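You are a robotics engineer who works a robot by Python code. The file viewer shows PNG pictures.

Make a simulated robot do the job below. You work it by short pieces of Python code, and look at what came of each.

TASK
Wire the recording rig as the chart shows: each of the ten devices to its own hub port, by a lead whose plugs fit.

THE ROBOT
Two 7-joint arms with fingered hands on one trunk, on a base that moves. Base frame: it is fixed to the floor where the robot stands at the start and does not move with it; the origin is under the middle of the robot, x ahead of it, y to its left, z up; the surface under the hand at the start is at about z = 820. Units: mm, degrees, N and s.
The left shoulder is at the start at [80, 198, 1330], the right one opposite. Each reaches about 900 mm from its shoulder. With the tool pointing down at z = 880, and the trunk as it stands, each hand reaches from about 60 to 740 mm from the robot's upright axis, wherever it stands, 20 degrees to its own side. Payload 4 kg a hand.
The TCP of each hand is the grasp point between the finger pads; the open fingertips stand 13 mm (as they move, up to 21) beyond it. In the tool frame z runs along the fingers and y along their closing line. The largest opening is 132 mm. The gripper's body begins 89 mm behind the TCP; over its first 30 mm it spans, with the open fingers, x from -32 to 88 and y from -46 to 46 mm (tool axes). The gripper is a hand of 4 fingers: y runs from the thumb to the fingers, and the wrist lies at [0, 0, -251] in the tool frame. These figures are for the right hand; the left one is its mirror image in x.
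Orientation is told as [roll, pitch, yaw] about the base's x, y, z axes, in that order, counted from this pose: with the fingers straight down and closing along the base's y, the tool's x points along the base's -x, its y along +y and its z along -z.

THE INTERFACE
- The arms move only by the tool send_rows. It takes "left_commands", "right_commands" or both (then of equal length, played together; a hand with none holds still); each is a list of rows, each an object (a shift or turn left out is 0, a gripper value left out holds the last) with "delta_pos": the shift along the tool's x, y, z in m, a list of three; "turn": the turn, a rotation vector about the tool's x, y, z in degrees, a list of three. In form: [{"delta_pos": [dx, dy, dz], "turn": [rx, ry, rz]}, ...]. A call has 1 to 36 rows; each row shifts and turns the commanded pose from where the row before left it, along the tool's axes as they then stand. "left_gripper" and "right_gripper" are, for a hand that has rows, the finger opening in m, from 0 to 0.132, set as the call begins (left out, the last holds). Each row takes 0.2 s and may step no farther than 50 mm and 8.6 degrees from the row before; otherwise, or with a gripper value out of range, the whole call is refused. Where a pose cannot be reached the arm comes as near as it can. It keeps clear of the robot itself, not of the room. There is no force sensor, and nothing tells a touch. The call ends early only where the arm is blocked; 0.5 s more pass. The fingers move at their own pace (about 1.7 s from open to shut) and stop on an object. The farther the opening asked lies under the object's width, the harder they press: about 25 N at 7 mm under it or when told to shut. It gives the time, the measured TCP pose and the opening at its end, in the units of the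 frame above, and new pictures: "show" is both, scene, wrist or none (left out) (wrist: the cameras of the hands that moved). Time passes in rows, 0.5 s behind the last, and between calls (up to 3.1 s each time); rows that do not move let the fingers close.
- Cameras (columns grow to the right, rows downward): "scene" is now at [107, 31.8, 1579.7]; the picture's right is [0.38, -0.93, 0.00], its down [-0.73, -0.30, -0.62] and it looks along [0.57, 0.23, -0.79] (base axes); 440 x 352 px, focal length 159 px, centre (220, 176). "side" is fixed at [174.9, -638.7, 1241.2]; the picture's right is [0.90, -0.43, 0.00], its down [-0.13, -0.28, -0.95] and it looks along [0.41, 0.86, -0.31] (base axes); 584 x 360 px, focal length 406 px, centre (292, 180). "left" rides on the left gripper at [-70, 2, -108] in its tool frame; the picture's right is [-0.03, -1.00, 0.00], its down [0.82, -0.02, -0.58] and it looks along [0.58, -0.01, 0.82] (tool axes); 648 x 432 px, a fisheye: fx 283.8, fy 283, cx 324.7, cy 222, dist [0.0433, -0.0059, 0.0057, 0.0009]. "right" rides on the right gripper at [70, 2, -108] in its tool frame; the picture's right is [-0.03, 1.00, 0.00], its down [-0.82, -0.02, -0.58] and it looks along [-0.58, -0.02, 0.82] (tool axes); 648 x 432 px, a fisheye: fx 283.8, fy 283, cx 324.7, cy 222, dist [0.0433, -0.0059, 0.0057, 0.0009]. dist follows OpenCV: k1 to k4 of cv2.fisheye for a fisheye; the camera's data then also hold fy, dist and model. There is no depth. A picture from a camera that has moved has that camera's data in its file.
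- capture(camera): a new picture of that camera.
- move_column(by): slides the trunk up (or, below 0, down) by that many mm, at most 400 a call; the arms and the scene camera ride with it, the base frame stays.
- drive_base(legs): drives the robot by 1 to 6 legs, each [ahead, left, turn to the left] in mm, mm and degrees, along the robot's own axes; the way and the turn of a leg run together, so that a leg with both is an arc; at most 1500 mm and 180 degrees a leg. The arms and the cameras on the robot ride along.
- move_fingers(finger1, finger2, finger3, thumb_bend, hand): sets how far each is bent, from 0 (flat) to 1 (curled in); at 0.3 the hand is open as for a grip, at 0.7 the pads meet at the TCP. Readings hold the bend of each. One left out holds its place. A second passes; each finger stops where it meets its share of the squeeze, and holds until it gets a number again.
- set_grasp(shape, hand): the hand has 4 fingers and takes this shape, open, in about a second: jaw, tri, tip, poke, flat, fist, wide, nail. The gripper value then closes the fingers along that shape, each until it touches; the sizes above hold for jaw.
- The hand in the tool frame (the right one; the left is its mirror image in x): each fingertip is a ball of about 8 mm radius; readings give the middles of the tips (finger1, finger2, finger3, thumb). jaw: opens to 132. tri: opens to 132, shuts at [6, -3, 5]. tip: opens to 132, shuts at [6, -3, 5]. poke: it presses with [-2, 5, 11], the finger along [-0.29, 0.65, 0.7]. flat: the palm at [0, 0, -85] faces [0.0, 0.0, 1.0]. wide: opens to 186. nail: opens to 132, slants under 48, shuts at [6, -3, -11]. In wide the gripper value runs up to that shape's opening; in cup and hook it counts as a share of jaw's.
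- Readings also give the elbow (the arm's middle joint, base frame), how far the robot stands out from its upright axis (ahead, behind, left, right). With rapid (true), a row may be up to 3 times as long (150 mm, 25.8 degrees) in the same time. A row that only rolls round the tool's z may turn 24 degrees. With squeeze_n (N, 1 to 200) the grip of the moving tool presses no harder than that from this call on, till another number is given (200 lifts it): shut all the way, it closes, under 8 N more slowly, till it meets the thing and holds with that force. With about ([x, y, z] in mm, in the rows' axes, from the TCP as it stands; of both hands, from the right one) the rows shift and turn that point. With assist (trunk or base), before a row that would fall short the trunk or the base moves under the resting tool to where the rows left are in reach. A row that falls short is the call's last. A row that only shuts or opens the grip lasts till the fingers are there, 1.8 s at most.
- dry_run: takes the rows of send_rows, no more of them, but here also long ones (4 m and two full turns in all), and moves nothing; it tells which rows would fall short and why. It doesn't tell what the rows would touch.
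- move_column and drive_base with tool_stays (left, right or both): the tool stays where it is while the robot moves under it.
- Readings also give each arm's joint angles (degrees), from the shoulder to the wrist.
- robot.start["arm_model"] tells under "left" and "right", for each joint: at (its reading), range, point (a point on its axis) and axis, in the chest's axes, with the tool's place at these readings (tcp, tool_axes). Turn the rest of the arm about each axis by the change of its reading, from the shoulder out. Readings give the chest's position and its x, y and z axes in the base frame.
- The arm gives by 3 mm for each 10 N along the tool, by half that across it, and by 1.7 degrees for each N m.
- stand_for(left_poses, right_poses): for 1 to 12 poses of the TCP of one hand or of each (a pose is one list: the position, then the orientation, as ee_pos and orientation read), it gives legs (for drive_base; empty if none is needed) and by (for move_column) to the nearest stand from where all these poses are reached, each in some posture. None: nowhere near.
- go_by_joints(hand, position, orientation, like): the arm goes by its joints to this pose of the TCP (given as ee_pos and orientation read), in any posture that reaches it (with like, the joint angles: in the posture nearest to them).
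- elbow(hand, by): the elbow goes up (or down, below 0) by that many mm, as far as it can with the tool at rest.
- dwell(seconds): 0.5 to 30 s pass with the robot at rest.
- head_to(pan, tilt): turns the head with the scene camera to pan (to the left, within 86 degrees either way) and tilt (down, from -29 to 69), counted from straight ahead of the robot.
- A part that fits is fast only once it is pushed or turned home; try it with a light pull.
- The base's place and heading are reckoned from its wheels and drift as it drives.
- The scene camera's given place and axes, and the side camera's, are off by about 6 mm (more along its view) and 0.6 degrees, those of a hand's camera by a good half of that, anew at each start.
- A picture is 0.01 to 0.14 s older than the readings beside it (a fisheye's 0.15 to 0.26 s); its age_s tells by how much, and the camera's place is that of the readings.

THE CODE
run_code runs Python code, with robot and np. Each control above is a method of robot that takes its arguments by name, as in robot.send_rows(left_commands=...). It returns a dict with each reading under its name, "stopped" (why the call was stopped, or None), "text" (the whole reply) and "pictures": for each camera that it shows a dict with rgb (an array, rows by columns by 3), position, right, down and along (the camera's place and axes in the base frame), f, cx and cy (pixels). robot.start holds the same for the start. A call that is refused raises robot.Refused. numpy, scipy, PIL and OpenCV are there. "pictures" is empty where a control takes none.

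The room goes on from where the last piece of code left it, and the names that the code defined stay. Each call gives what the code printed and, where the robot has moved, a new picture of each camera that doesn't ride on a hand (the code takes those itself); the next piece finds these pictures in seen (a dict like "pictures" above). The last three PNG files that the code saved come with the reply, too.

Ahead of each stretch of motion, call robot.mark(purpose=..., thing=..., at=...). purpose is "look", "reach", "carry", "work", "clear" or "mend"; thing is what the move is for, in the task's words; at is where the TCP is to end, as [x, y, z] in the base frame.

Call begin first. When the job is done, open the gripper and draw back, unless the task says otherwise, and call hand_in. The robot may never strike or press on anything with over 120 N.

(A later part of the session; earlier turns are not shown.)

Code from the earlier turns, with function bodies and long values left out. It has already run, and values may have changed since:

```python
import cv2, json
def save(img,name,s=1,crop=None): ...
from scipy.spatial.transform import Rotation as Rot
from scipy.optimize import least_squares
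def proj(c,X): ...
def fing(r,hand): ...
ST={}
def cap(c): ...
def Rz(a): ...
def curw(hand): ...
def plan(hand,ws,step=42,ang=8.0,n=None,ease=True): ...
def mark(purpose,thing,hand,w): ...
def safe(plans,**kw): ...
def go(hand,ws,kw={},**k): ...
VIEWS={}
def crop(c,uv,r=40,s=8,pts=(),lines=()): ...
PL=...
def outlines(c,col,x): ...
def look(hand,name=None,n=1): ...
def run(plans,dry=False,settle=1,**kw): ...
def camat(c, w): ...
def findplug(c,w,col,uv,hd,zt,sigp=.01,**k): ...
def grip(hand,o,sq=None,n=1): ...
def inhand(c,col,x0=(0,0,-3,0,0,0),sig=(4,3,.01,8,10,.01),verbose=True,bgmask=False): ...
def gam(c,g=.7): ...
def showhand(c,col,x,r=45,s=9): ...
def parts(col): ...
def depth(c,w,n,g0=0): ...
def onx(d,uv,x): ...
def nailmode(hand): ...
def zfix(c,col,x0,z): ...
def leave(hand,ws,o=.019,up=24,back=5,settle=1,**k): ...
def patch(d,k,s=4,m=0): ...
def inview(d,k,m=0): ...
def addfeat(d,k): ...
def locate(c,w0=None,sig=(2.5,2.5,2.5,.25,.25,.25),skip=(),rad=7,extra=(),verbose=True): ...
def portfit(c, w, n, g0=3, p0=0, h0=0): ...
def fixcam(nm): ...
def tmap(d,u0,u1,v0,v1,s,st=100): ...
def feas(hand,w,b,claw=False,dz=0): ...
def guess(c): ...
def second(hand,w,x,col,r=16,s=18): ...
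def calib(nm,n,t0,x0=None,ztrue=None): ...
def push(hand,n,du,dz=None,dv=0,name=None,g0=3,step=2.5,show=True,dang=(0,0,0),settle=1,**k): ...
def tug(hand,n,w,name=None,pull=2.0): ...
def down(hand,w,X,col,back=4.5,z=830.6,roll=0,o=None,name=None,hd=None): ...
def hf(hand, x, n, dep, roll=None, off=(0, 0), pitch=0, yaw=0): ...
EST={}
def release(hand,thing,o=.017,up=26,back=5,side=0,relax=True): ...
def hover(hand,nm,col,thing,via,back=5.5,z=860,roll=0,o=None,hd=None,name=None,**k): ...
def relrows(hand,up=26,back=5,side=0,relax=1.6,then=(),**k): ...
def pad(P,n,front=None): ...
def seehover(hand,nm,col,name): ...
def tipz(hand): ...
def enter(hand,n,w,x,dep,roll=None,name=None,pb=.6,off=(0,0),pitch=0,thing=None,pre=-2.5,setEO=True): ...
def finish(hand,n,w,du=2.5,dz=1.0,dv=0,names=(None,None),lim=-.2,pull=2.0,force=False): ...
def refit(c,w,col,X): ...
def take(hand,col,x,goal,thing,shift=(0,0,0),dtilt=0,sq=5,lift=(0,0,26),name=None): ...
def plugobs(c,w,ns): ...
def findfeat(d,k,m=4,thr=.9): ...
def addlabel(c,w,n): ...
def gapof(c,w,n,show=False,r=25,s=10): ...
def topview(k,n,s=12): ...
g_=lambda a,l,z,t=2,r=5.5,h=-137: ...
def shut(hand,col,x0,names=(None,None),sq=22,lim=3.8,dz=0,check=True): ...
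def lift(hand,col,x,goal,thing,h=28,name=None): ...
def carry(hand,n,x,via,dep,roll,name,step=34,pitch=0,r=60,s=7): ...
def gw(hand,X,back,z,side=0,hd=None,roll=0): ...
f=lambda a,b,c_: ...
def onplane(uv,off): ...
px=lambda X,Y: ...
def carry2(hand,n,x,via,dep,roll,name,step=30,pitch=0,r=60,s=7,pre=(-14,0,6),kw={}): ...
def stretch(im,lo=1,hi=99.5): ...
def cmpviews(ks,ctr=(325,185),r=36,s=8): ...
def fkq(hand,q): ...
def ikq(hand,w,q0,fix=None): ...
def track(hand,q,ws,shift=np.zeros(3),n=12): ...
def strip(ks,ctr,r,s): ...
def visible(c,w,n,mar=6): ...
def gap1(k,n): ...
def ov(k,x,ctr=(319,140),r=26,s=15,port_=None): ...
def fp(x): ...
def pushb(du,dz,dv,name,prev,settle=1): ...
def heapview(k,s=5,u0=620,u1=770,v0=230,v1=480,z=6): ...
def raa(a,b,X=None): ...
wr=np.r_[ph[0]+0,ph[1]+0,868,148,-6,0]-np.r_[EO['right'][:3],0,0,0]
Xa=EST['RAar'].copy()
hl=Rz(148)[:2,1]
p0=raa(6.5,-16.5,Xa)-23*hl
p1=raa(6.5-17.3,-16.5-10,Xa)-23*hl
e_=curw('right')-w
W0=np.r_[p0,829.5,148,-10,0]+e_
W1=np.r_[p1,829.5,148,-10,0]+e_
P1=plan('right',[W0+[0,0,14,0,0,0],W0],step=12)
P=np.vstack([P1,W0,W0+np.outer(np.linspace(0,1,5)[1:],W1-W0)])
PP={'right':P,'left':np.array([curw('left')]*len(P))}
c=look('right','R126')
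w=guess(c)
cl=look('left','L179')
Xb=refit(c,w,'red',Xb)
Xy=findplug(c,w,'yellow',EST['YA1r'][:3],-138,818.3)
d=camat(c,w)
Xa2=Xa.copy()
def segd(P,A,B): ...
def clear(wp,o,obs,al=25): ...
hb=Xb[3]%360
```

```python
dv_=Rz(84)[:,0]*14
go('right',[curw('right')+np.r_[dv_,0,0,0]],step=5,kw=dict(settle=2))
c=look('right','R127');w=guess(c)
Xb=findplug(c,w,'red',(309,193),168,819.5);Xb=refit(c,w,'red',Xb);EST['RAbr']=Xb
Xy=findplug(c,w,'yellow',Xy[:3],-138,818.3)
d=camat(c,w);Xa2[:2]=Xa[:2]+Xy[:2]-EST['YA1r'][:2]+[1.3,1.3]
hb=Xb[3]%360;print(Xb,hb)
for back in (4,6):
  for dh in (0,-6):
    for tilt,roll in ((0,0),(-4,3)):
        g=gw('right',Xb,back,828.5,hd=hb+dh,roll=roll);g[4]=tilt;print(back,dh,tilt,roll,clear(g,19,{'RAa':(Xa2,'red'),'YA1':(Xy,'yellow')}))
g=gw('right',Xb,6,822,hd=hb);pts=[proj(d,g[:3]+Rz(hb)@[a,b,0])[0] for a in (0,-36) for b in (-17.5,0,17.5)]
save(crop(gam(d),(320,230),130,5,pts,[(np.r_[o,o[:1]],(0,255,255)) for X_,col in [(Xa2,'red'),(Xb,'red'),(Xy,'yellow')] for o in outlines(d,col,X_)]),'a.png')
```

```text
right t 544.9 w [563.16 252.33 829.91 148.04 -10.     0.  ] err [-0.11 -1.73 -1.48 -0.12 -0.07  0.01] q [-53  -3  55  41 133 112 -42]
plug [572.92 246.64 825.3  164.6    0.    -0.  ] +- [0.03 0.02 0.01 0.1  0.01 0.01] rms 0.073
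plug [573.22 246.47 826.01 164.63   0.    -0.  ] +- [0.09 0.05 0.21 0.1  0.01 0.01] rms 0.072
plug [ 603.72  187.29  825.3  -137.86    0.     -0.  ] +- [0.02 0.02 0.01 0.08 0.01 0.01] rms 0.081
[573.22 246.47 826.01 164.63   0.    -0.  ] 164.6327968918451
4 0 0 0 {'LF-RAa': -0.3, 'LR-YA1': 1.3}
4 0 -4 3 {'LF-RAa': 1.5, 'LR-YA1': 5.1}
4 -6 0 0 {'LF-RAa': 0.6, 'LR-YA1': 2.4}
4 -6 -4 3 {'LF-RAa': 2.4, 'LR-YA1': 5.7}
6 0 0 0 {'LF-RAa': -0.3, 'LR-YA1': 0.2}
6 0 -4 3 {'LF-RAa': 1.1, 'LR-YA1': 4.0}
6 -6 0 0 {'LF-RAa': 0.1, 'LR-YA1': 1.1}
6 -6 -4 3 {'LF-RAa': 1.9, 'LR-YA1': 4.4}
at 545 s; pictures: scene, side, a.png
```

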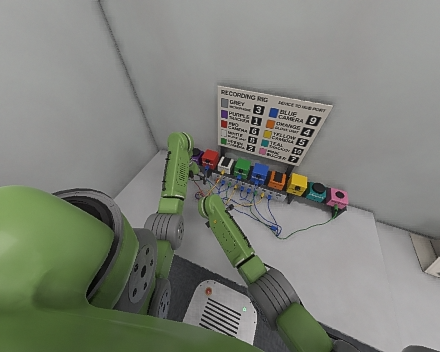

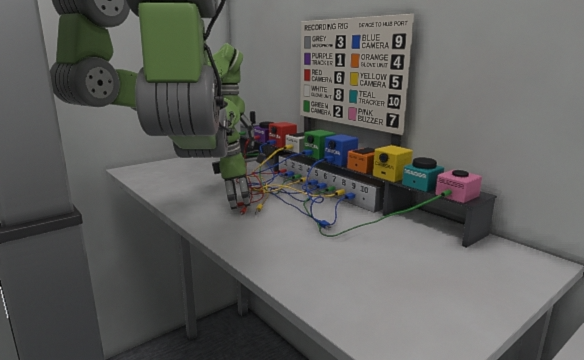

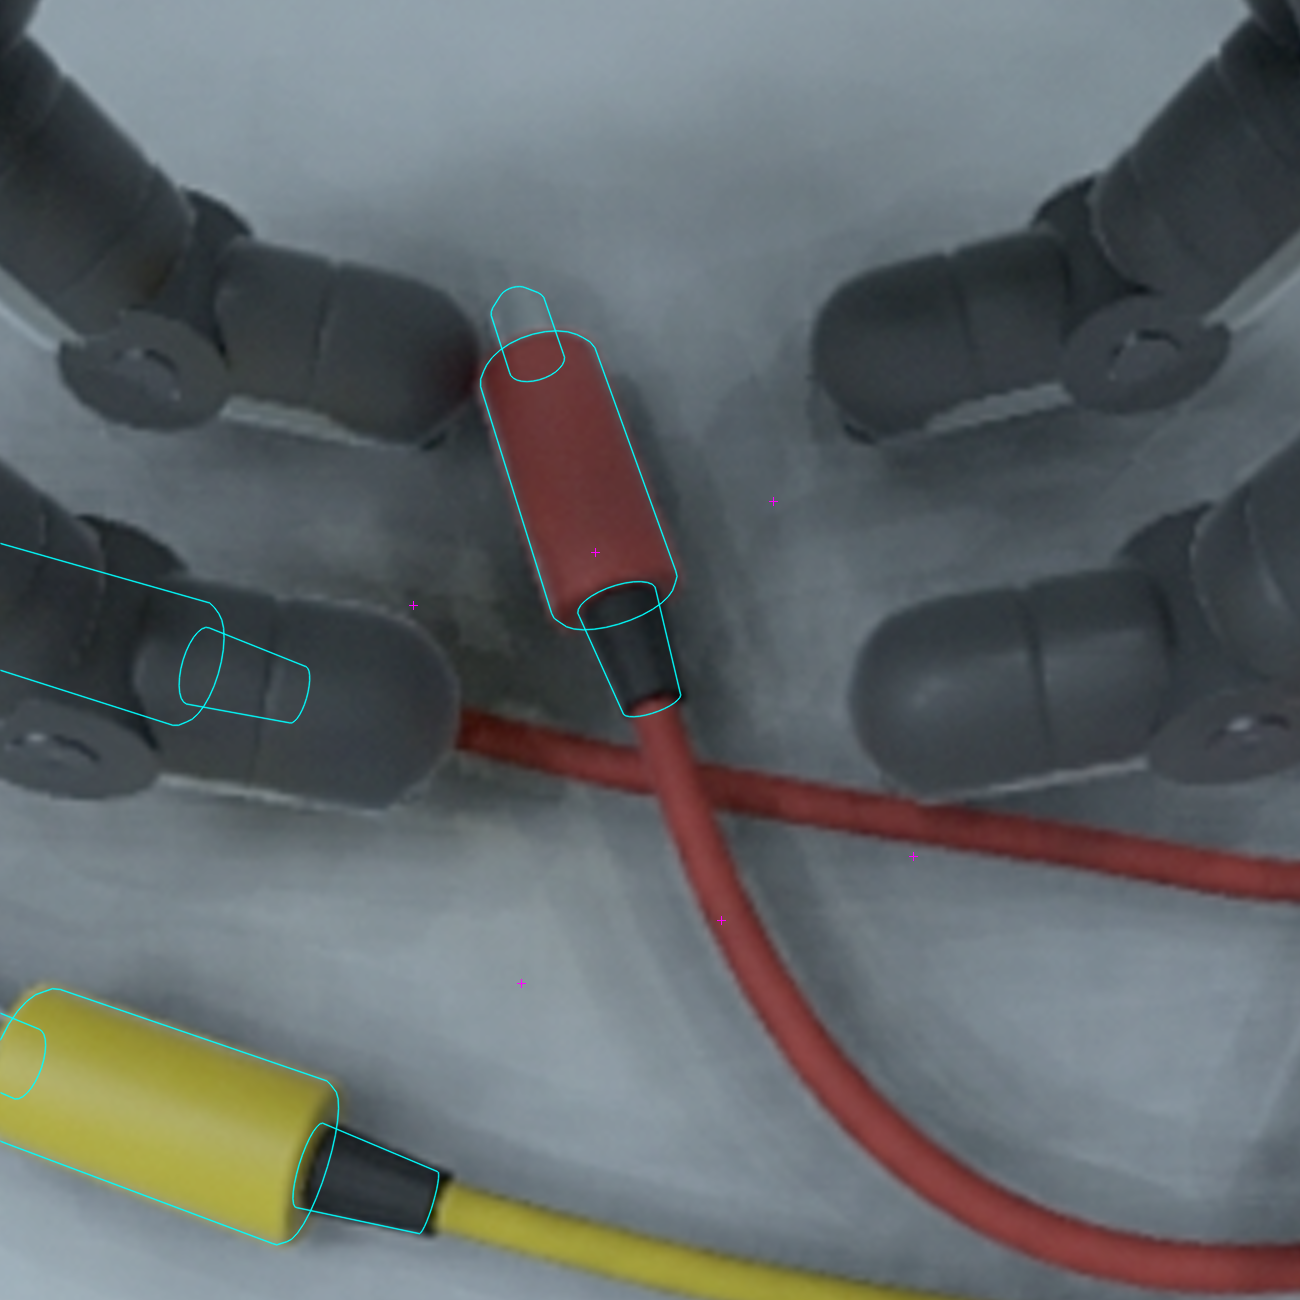

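```python
g=gw('right',Xb,6,829,hd=hb-2,roll=2);g[4]=-4
e_=curw('right')-w;gc=g+e_;gc[2]=829.8;print(g,gc,curw('right'))
mark('reach','red lead for the teal tracker','right',g)
mid=(curw('right')+gc)/2;mid[2]+=2.5;mid[:2]+=Rz(hb)[:2,1]*1.5
go('right',[mid,gc],step=6,ang=5,kw=dict(settle=2,right_gripper=.020))
c=look('right','R128');w=guess(c);tipz('right');fing(ST,'right')
x=inhand(c,'red',(6,0,-3,0,6,0),sig=(4,3,2,8,4,.01));save(showhand(c,'red',x,75,5),'a.png')
```

```text
[579.01 244.88 829.   162.63  -4.     2.  ] [575.39 241.2  829.8  162.67  -3.96   1.98] [563.26 254.07 831.39 148.15  -9.93  -0.01]
right t 546.6 w [573.43 240.97 827.88 162.51  -4.1    1.8 ] err [-1.96 -0.23 -1.92 -0.17 -0.14 -0.18] q [-49  -1  55  38 139 112 -60]
tip z [831.3, 828.9, 827.8, 830.0]
right nail 19.6 [0.7, 0.7, 0.7, 0.54] [[17.9, 18.1, -11.3], [-18.9, 18.0, -11.5], [-18.2, -18.3, -11.5], [19.1, -17.0, -11.0]] None
inhand [ 6.37  4.58 -1.12  6.69  5.3   0.  ] gap 21.6 tips y 168.7 ctr y 162.6 cord 0 rms 0.072
at 547 s; pictures: scene, side, a.png
```

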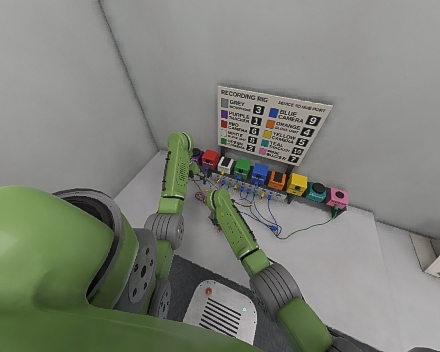

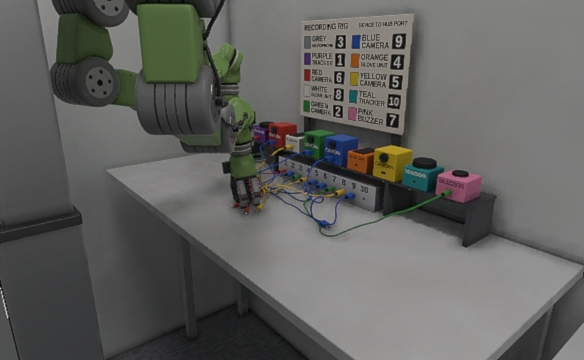

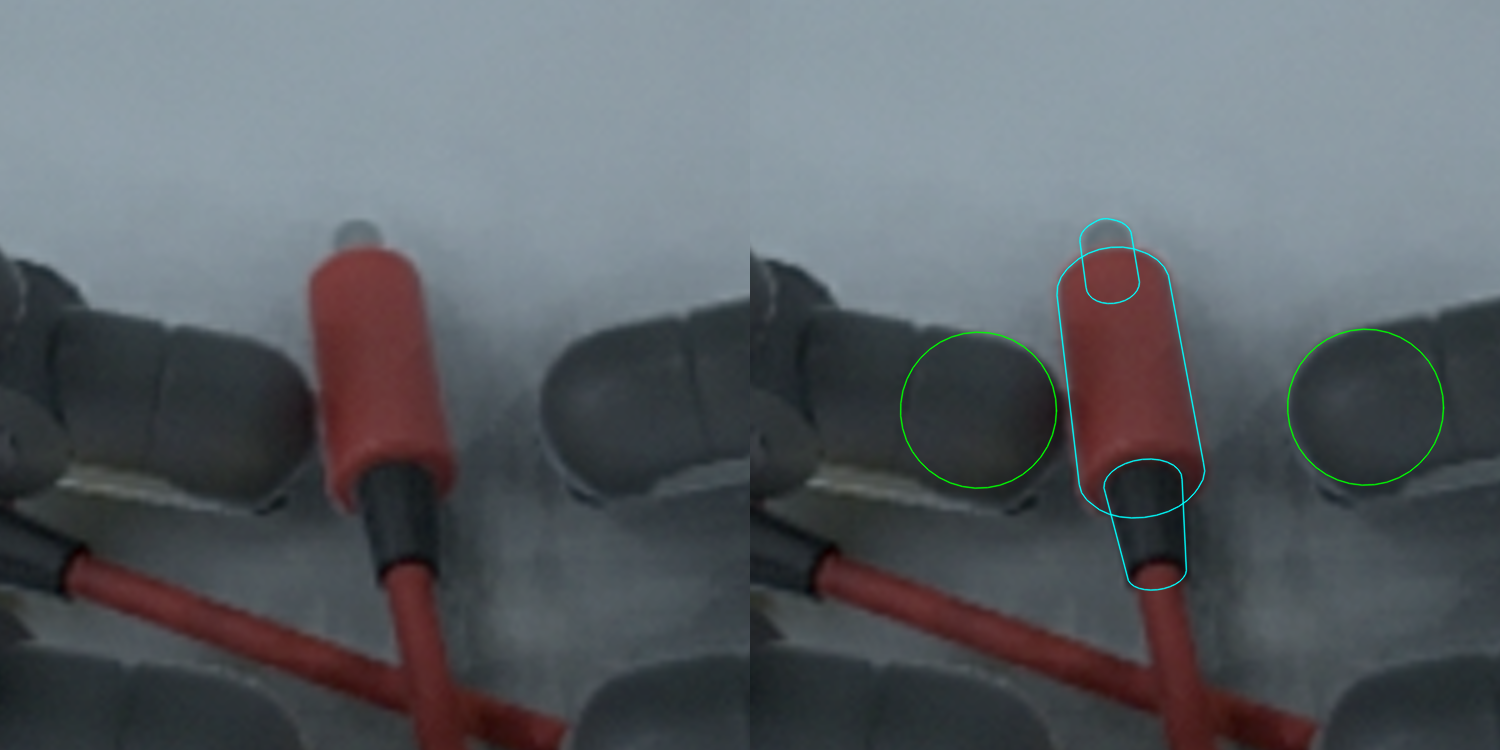

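```python
grip('right',0,22)
c,x=lift('right','red',x,'teal','red lead to the teal tracker',h=30,name='R129')
save(gam(c)['rgb'],'b.png',1.8)
```

```text
right t 548.1 w [573.61 240.52 827.95 162.5   -4.2    1.8 ] err [-1.78 -0.68 -1.85 -0.17 -0.24 -0.18] q [-49  -1  56  38 139 112 -60]
right nail 2.9 [0.76, 0.73, 0.73, 0.6] [[18.0, 5.0, -10.4], [-17.9, 10.5, -12.5], [-18.6, -11.2, -12.1], [18.7, -9.7, -10.7]] None
right t 550.0 w [574.5  240.73 858.08 162.5   -4.1    1.9 ] err [-0.88 -0.47 -1.72 -0.17 -0.14 -0.08] q [-49  -3  61  38 136 118 -64]
inhand [ 8.97 -0.11 -2.7   1.94  8.11  0.  ] gap -15.9 tips y 168.8 ctr y 161.2 cord 4 rms 0.128
right nail 1.5 [0.76, 0.74, 0.74, 0.86] [[18.0, 5.0, -10.4], [-18.1, 10.9, -11.7], [-18.6, -11.2, -12.1], [18.8, -9.8, -10.8]] None
at 550 s; pictures: scene, side, a.png, b.png
```

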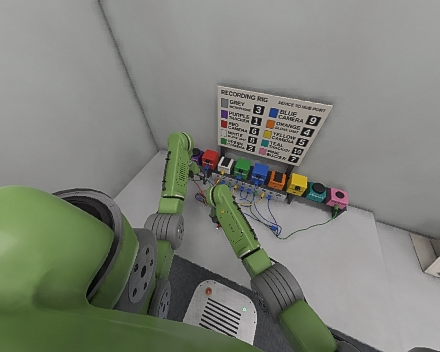

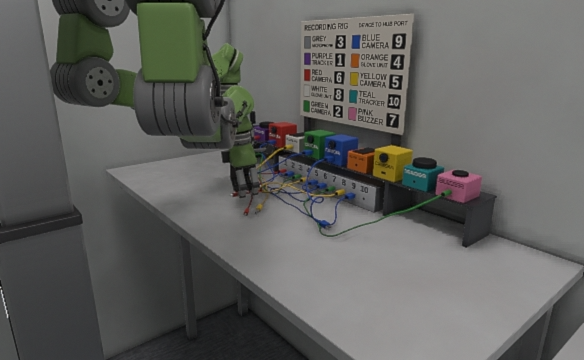

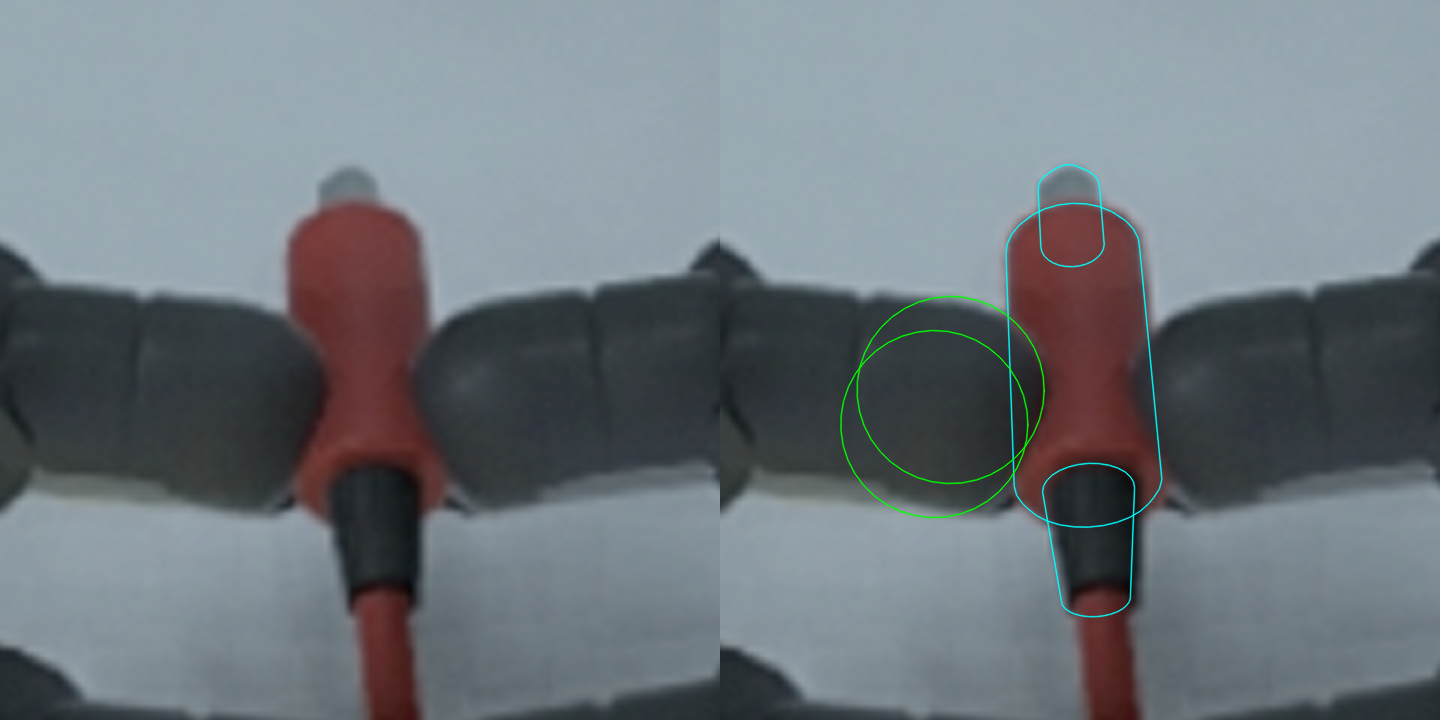

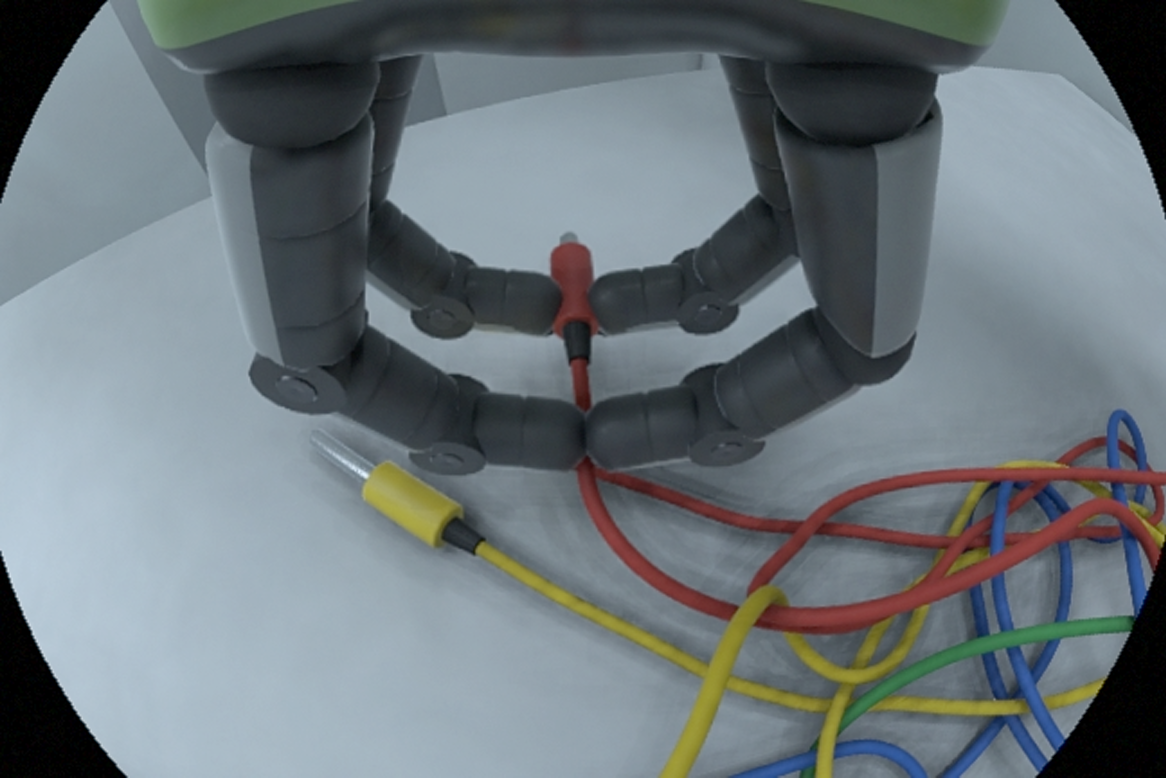

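```python
def watch(nl,nr):
    cl=look('left',nl);c=look('right',nr)
    a=cv2.resize(stretch(gam(cl)['rgb'][60:432,150:450]),None,fx=3.2,fy=3.2,interpolation=cv2.INTER_CUBIC);save(a,'a.png')
    save(gam(c)['rgb'],'b.png',1.6);save(gam(cap('side'))['rgb'],'c.png',4,(190,120,460,290));return cl,c
mark('carry','red lead out of the heap, to the teal tracker','right',[520,-450,900,140,-4,0])
go('right',[[585,195,880,162,-4,1],[608,95,888,158,-4,0]],step=20,kw=dict(settle=1,squeeze_n=200,right_gripper=0))
cl,c=watch('L180','R130');x=inhand(c,'red',x,sig=(4,3,2,8,5,.01))
```

```text
right t 552.5 w [607.45  94.13 887.05 157.7   -4.2    0.5 ] err [-0.55 -0.87 -0.95 -0.3  -0.2   0.5 ] q [-30 -26  76  51 134 123 -81]
inhand [ 6.12 -0.34 -0.06  2.07  5.06  0.  ] gap 6.8 tips y 165.7 ctr y 161.2 cord 10 rms 0.075
at 552 s; pictures: scene, side, a.png, b.png, c.png
```

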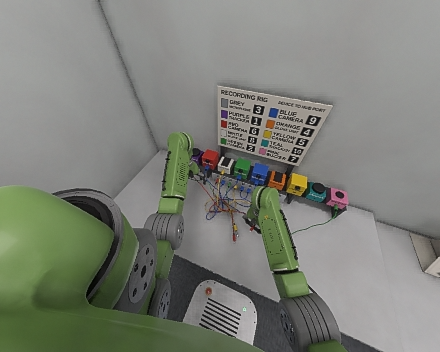

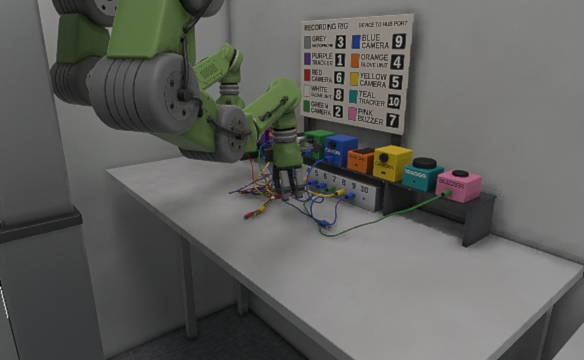

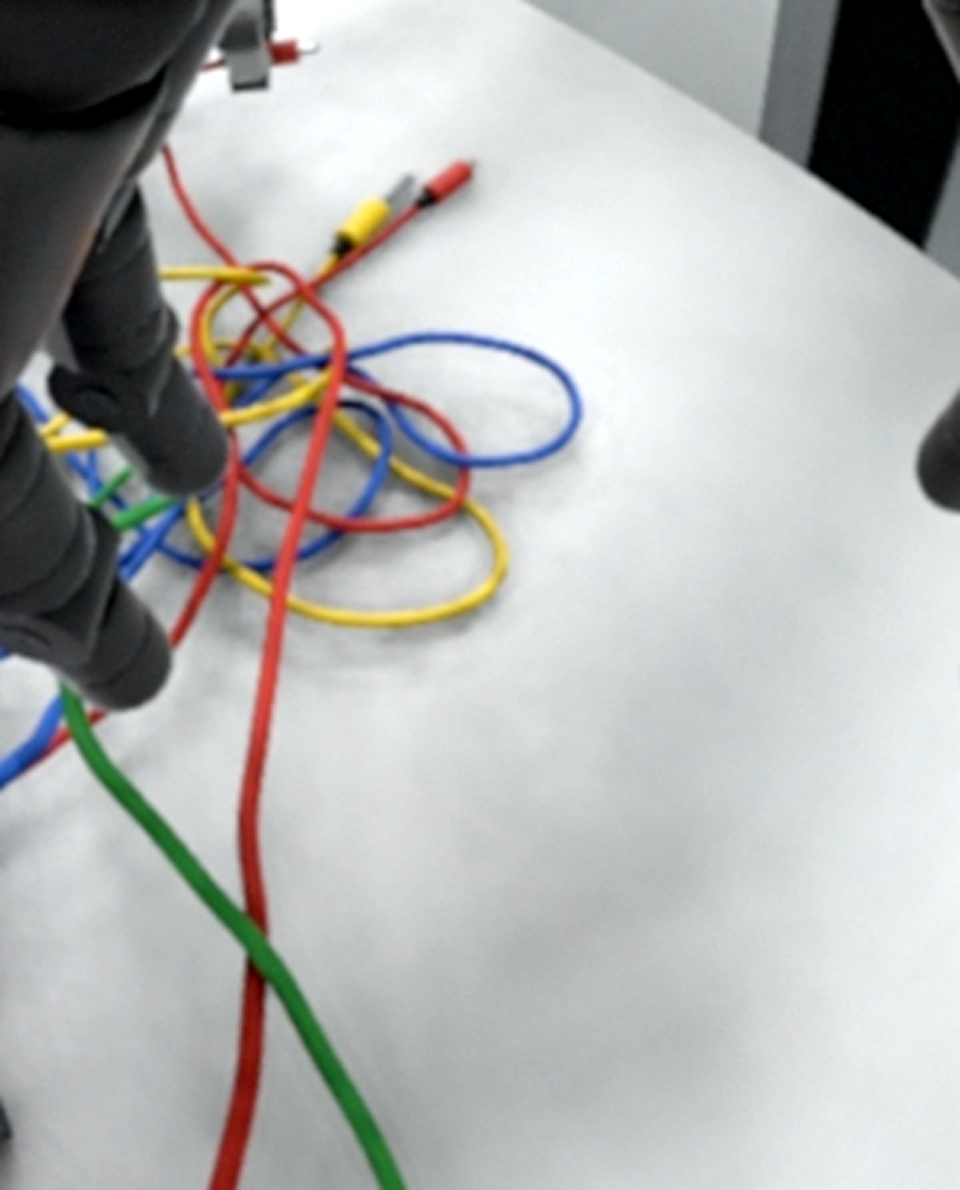

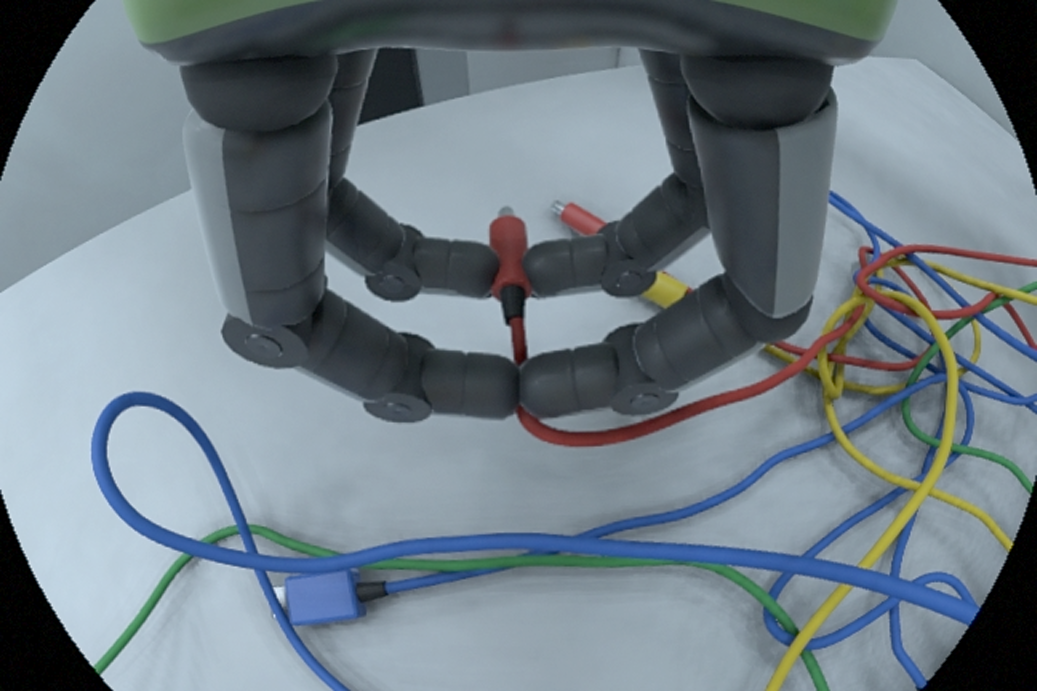

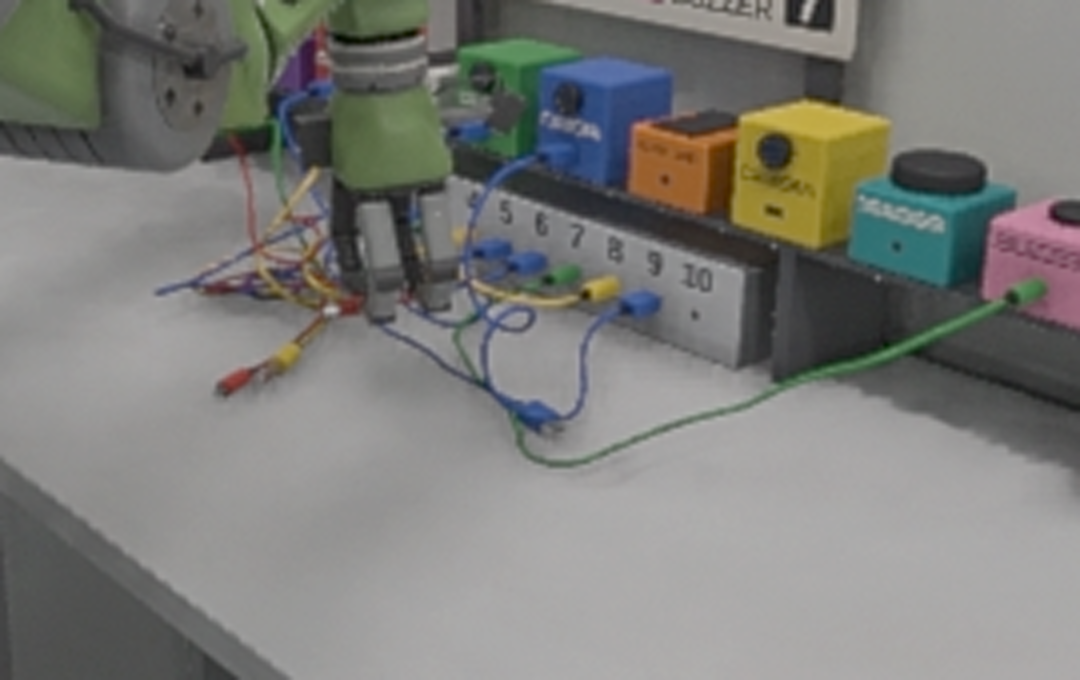

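```python
def tri(obs,p0):
    sol=least_squares(lambda p:np.concatenate([proj(d_,p[None])[0]-uv for d_,uv in obs]),p0);return sol.x.round(0),np.abs(sol.fun).max().round(1)
d130=camat(c,guess(c));d124=camat(VIEWS['R124'],VIEWS['R124']['w']);sd=fixcam('side')
print(tri([(d130,(62,280)),(d124,(560,378))],np.array([650,-20,880.])))
print(tri([(d130,(62,280)),(sd,(323,200))],np.array([650,-20,880.])))
print(tri([(d130,(85,249)),(d124,(537,406))],np.array([650,-20,880.])))
save(stretch(gam(cap('scene'))['rgb'][150:255,175:300]),'a.png',9)
ims=[look('left')['rgb'].astype(float) for i in range(5)];av=np.mean(ims,0).round().astype(np.uint8)
im=stretch(av[105:265,195:345]);im=cv2.resize(im,None,fx=8,fy=8,interpolation=cv2.INTER_LANCZOS4);bl=cv2.GaussianBlur(im,(0,0),9);save(cv2.addWeighted(im,1.8,bl,-.8,0),'b.png')
save(stretch(gam(c)['rgb'][100:340,450:648]),'c.png',5)
```

```text
(array([625., -27., 898.]), np.float64(0.5))
(array([631., -19., 906.]), np.float64(1.0))
(array([610., -16., 890.]), np.float64(8.4))
at 552 s; pictures: a.png, b.png, c.png
```

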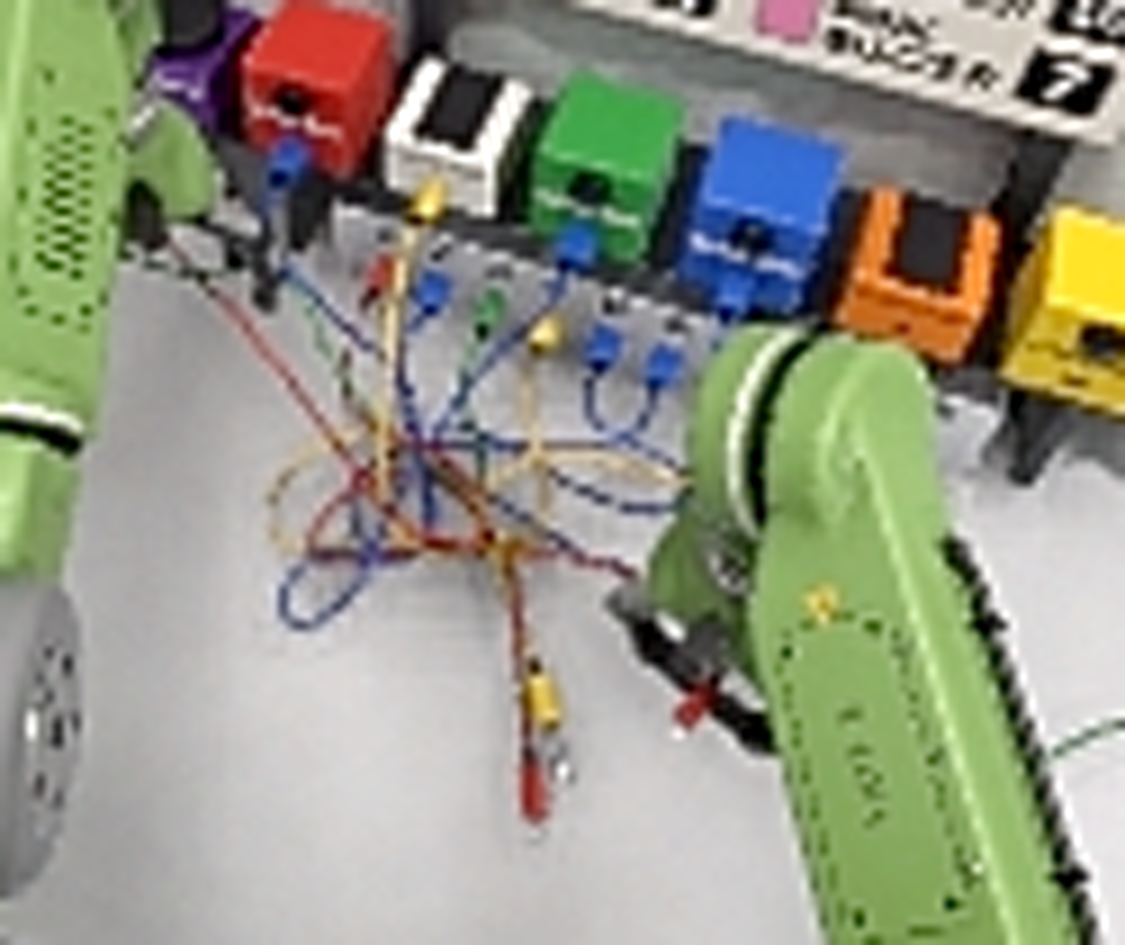

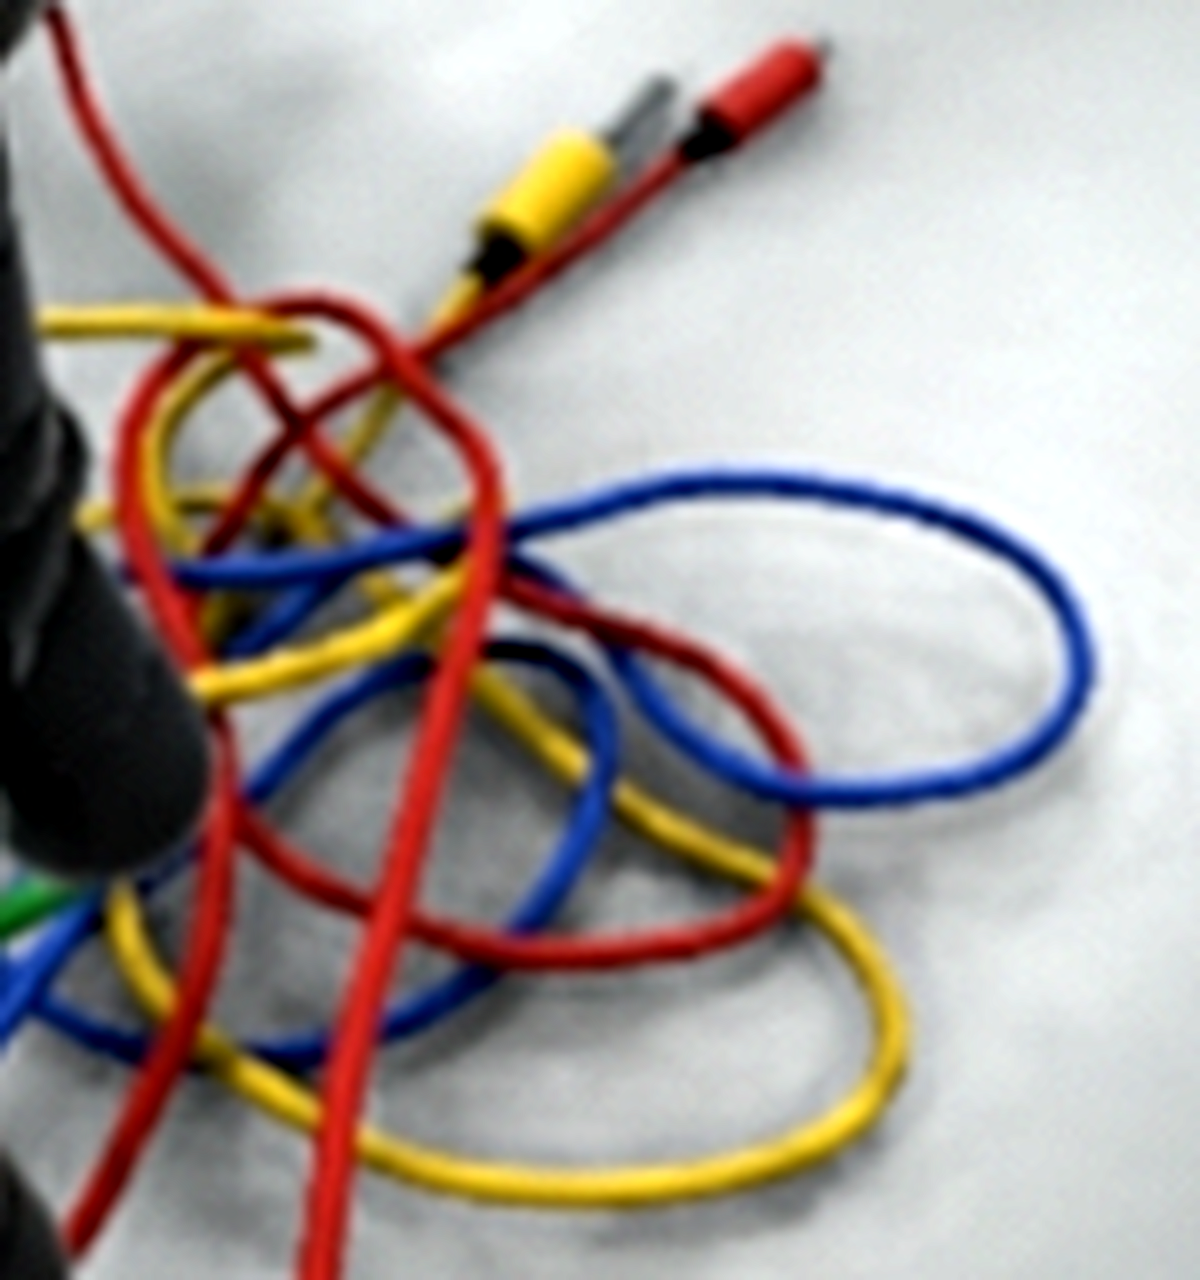

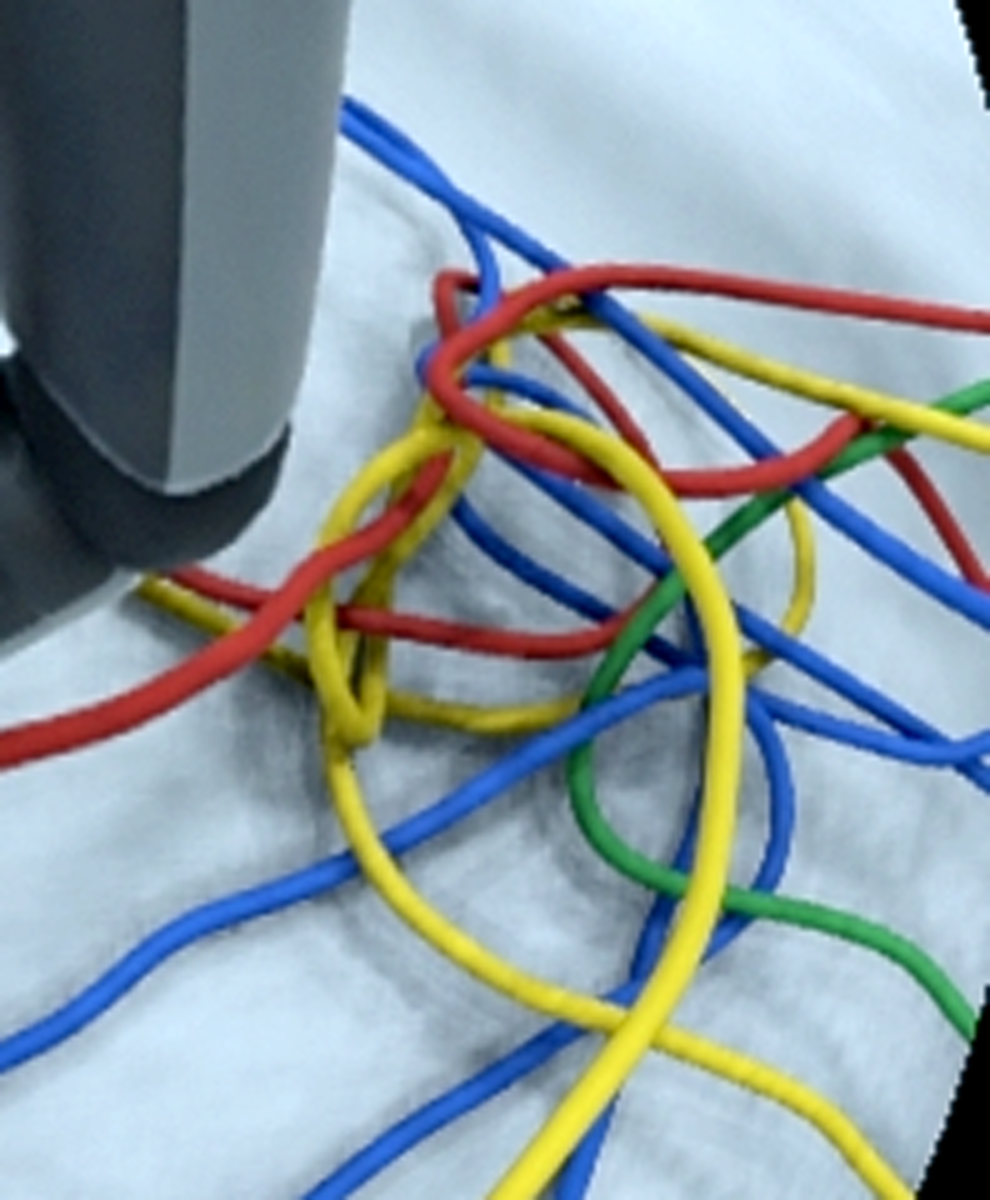

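```python
go('right',[[600,50,925,156,-4,0],[608,-55,945,152,-4,0]],step=22,kw=dict(settle=1))
cl,c=watch('L181','R131');x=inhand(c,'red',x,sig=(4,3,2,8,5,.01))
save(stretch(gam(cap('scene'))['rgb'][150:255,175:300]),'c.png',9)
```

```text
right t 554.9 w [607.03 -53.95 945.59 151.71  -4.4    0.4 ] err [-0.97  1.05  0.59 -0.29 -0.4   0.4 ] q [  -7  -43   91   61  128  133 -104]
inhand [ 5.62 -0.33  0.29  1.86  4.78  0.  ] gap 6.8 tips y 165.6 ctr y 161.3 cord 4 rms 0.077
at 555 s; pictures: scene, side, a.png, b.png, c.png
```

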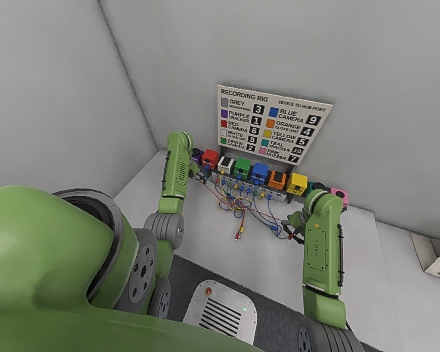

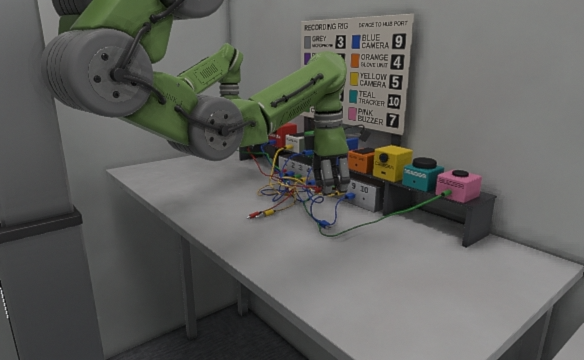

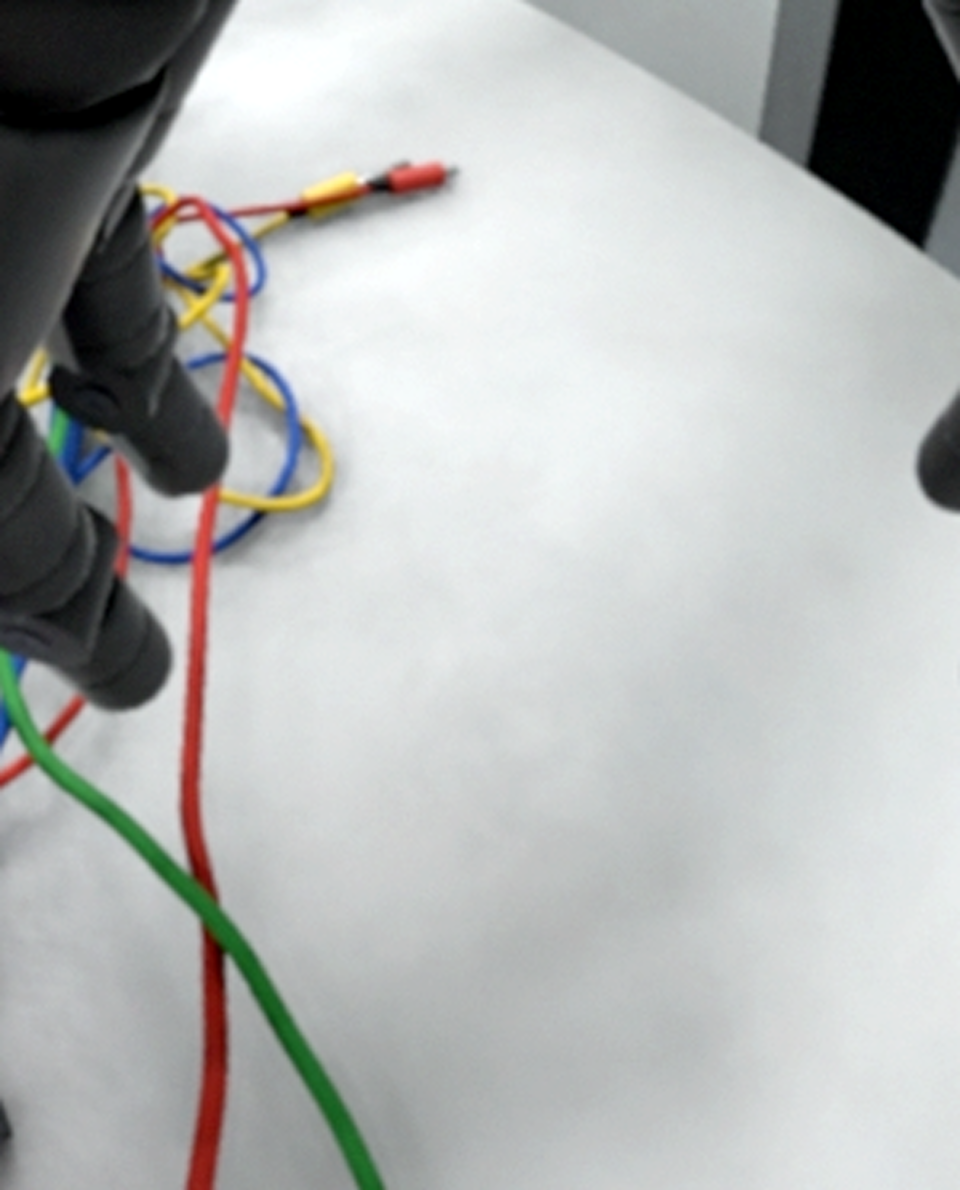

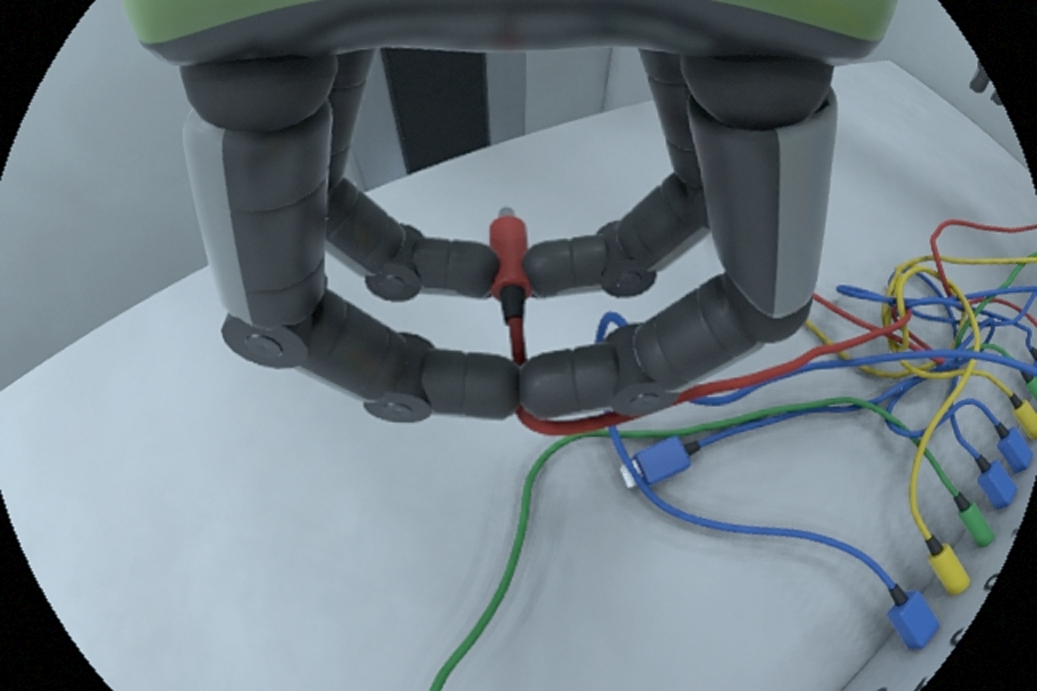

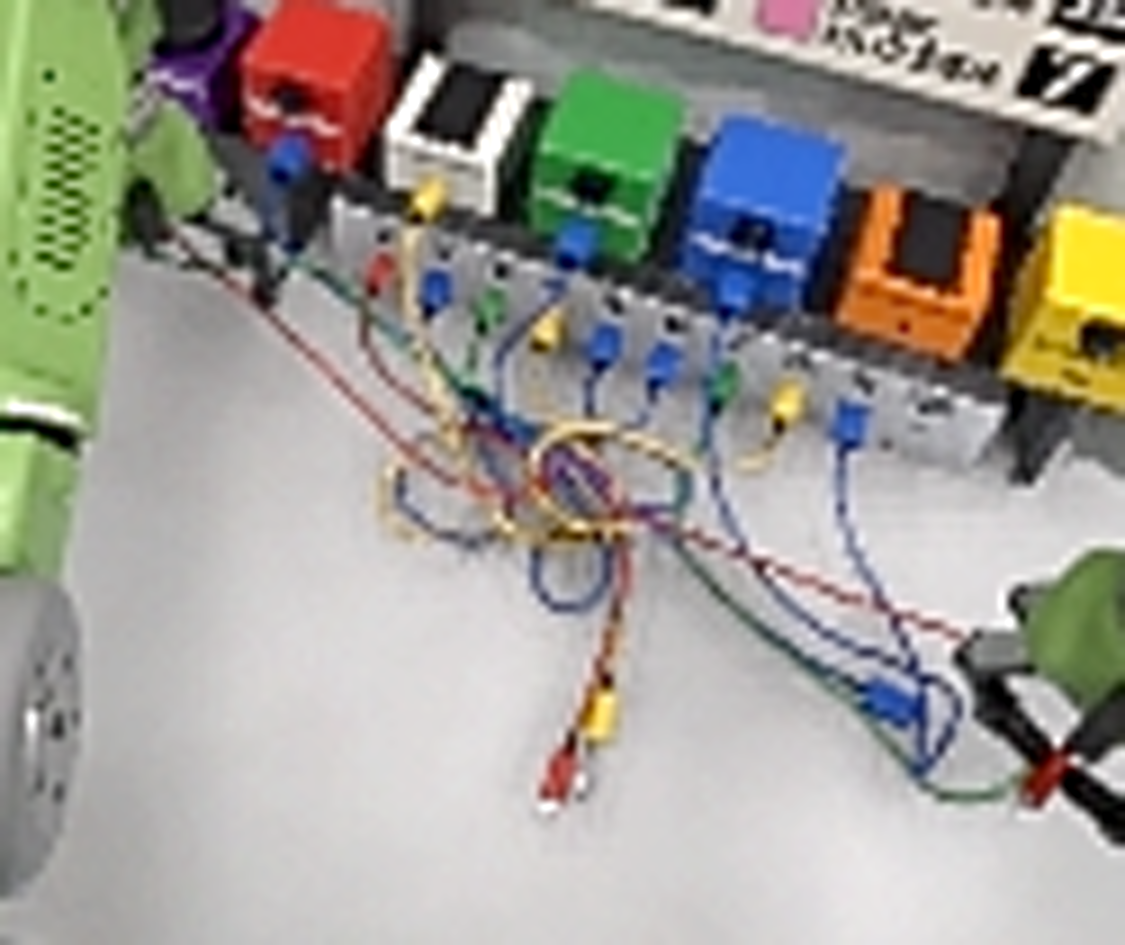

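```python
def sharp(cam,box,s,n=5,g=.7):
    ims=[(look(cam) if cam in('left','right') else cap(cam))['rgb'].astype(float) for i in range(n)];av=np.mean(ims,0)
    av=(255*(av/255)**g).round().astype(np.uint8)
    im=stretch(av[box[1]:box[3],box[0]:box[2]]);im=cv2.resize(im,None,fx=s,fy=s,interpolation=cv2.INTER_LANCZOS4);bl=cv2.GaussianBlur(im,(0,0),s);return cv2.addWeighted(im,1.7,bl,-.7,0)
save(sharp('right',(490,120,648,320),7),'a.png');save(sharp('side',(235,130,365,245),10),'b.png')
```

```text
at 555 s; pictures: a.png, b.png
```

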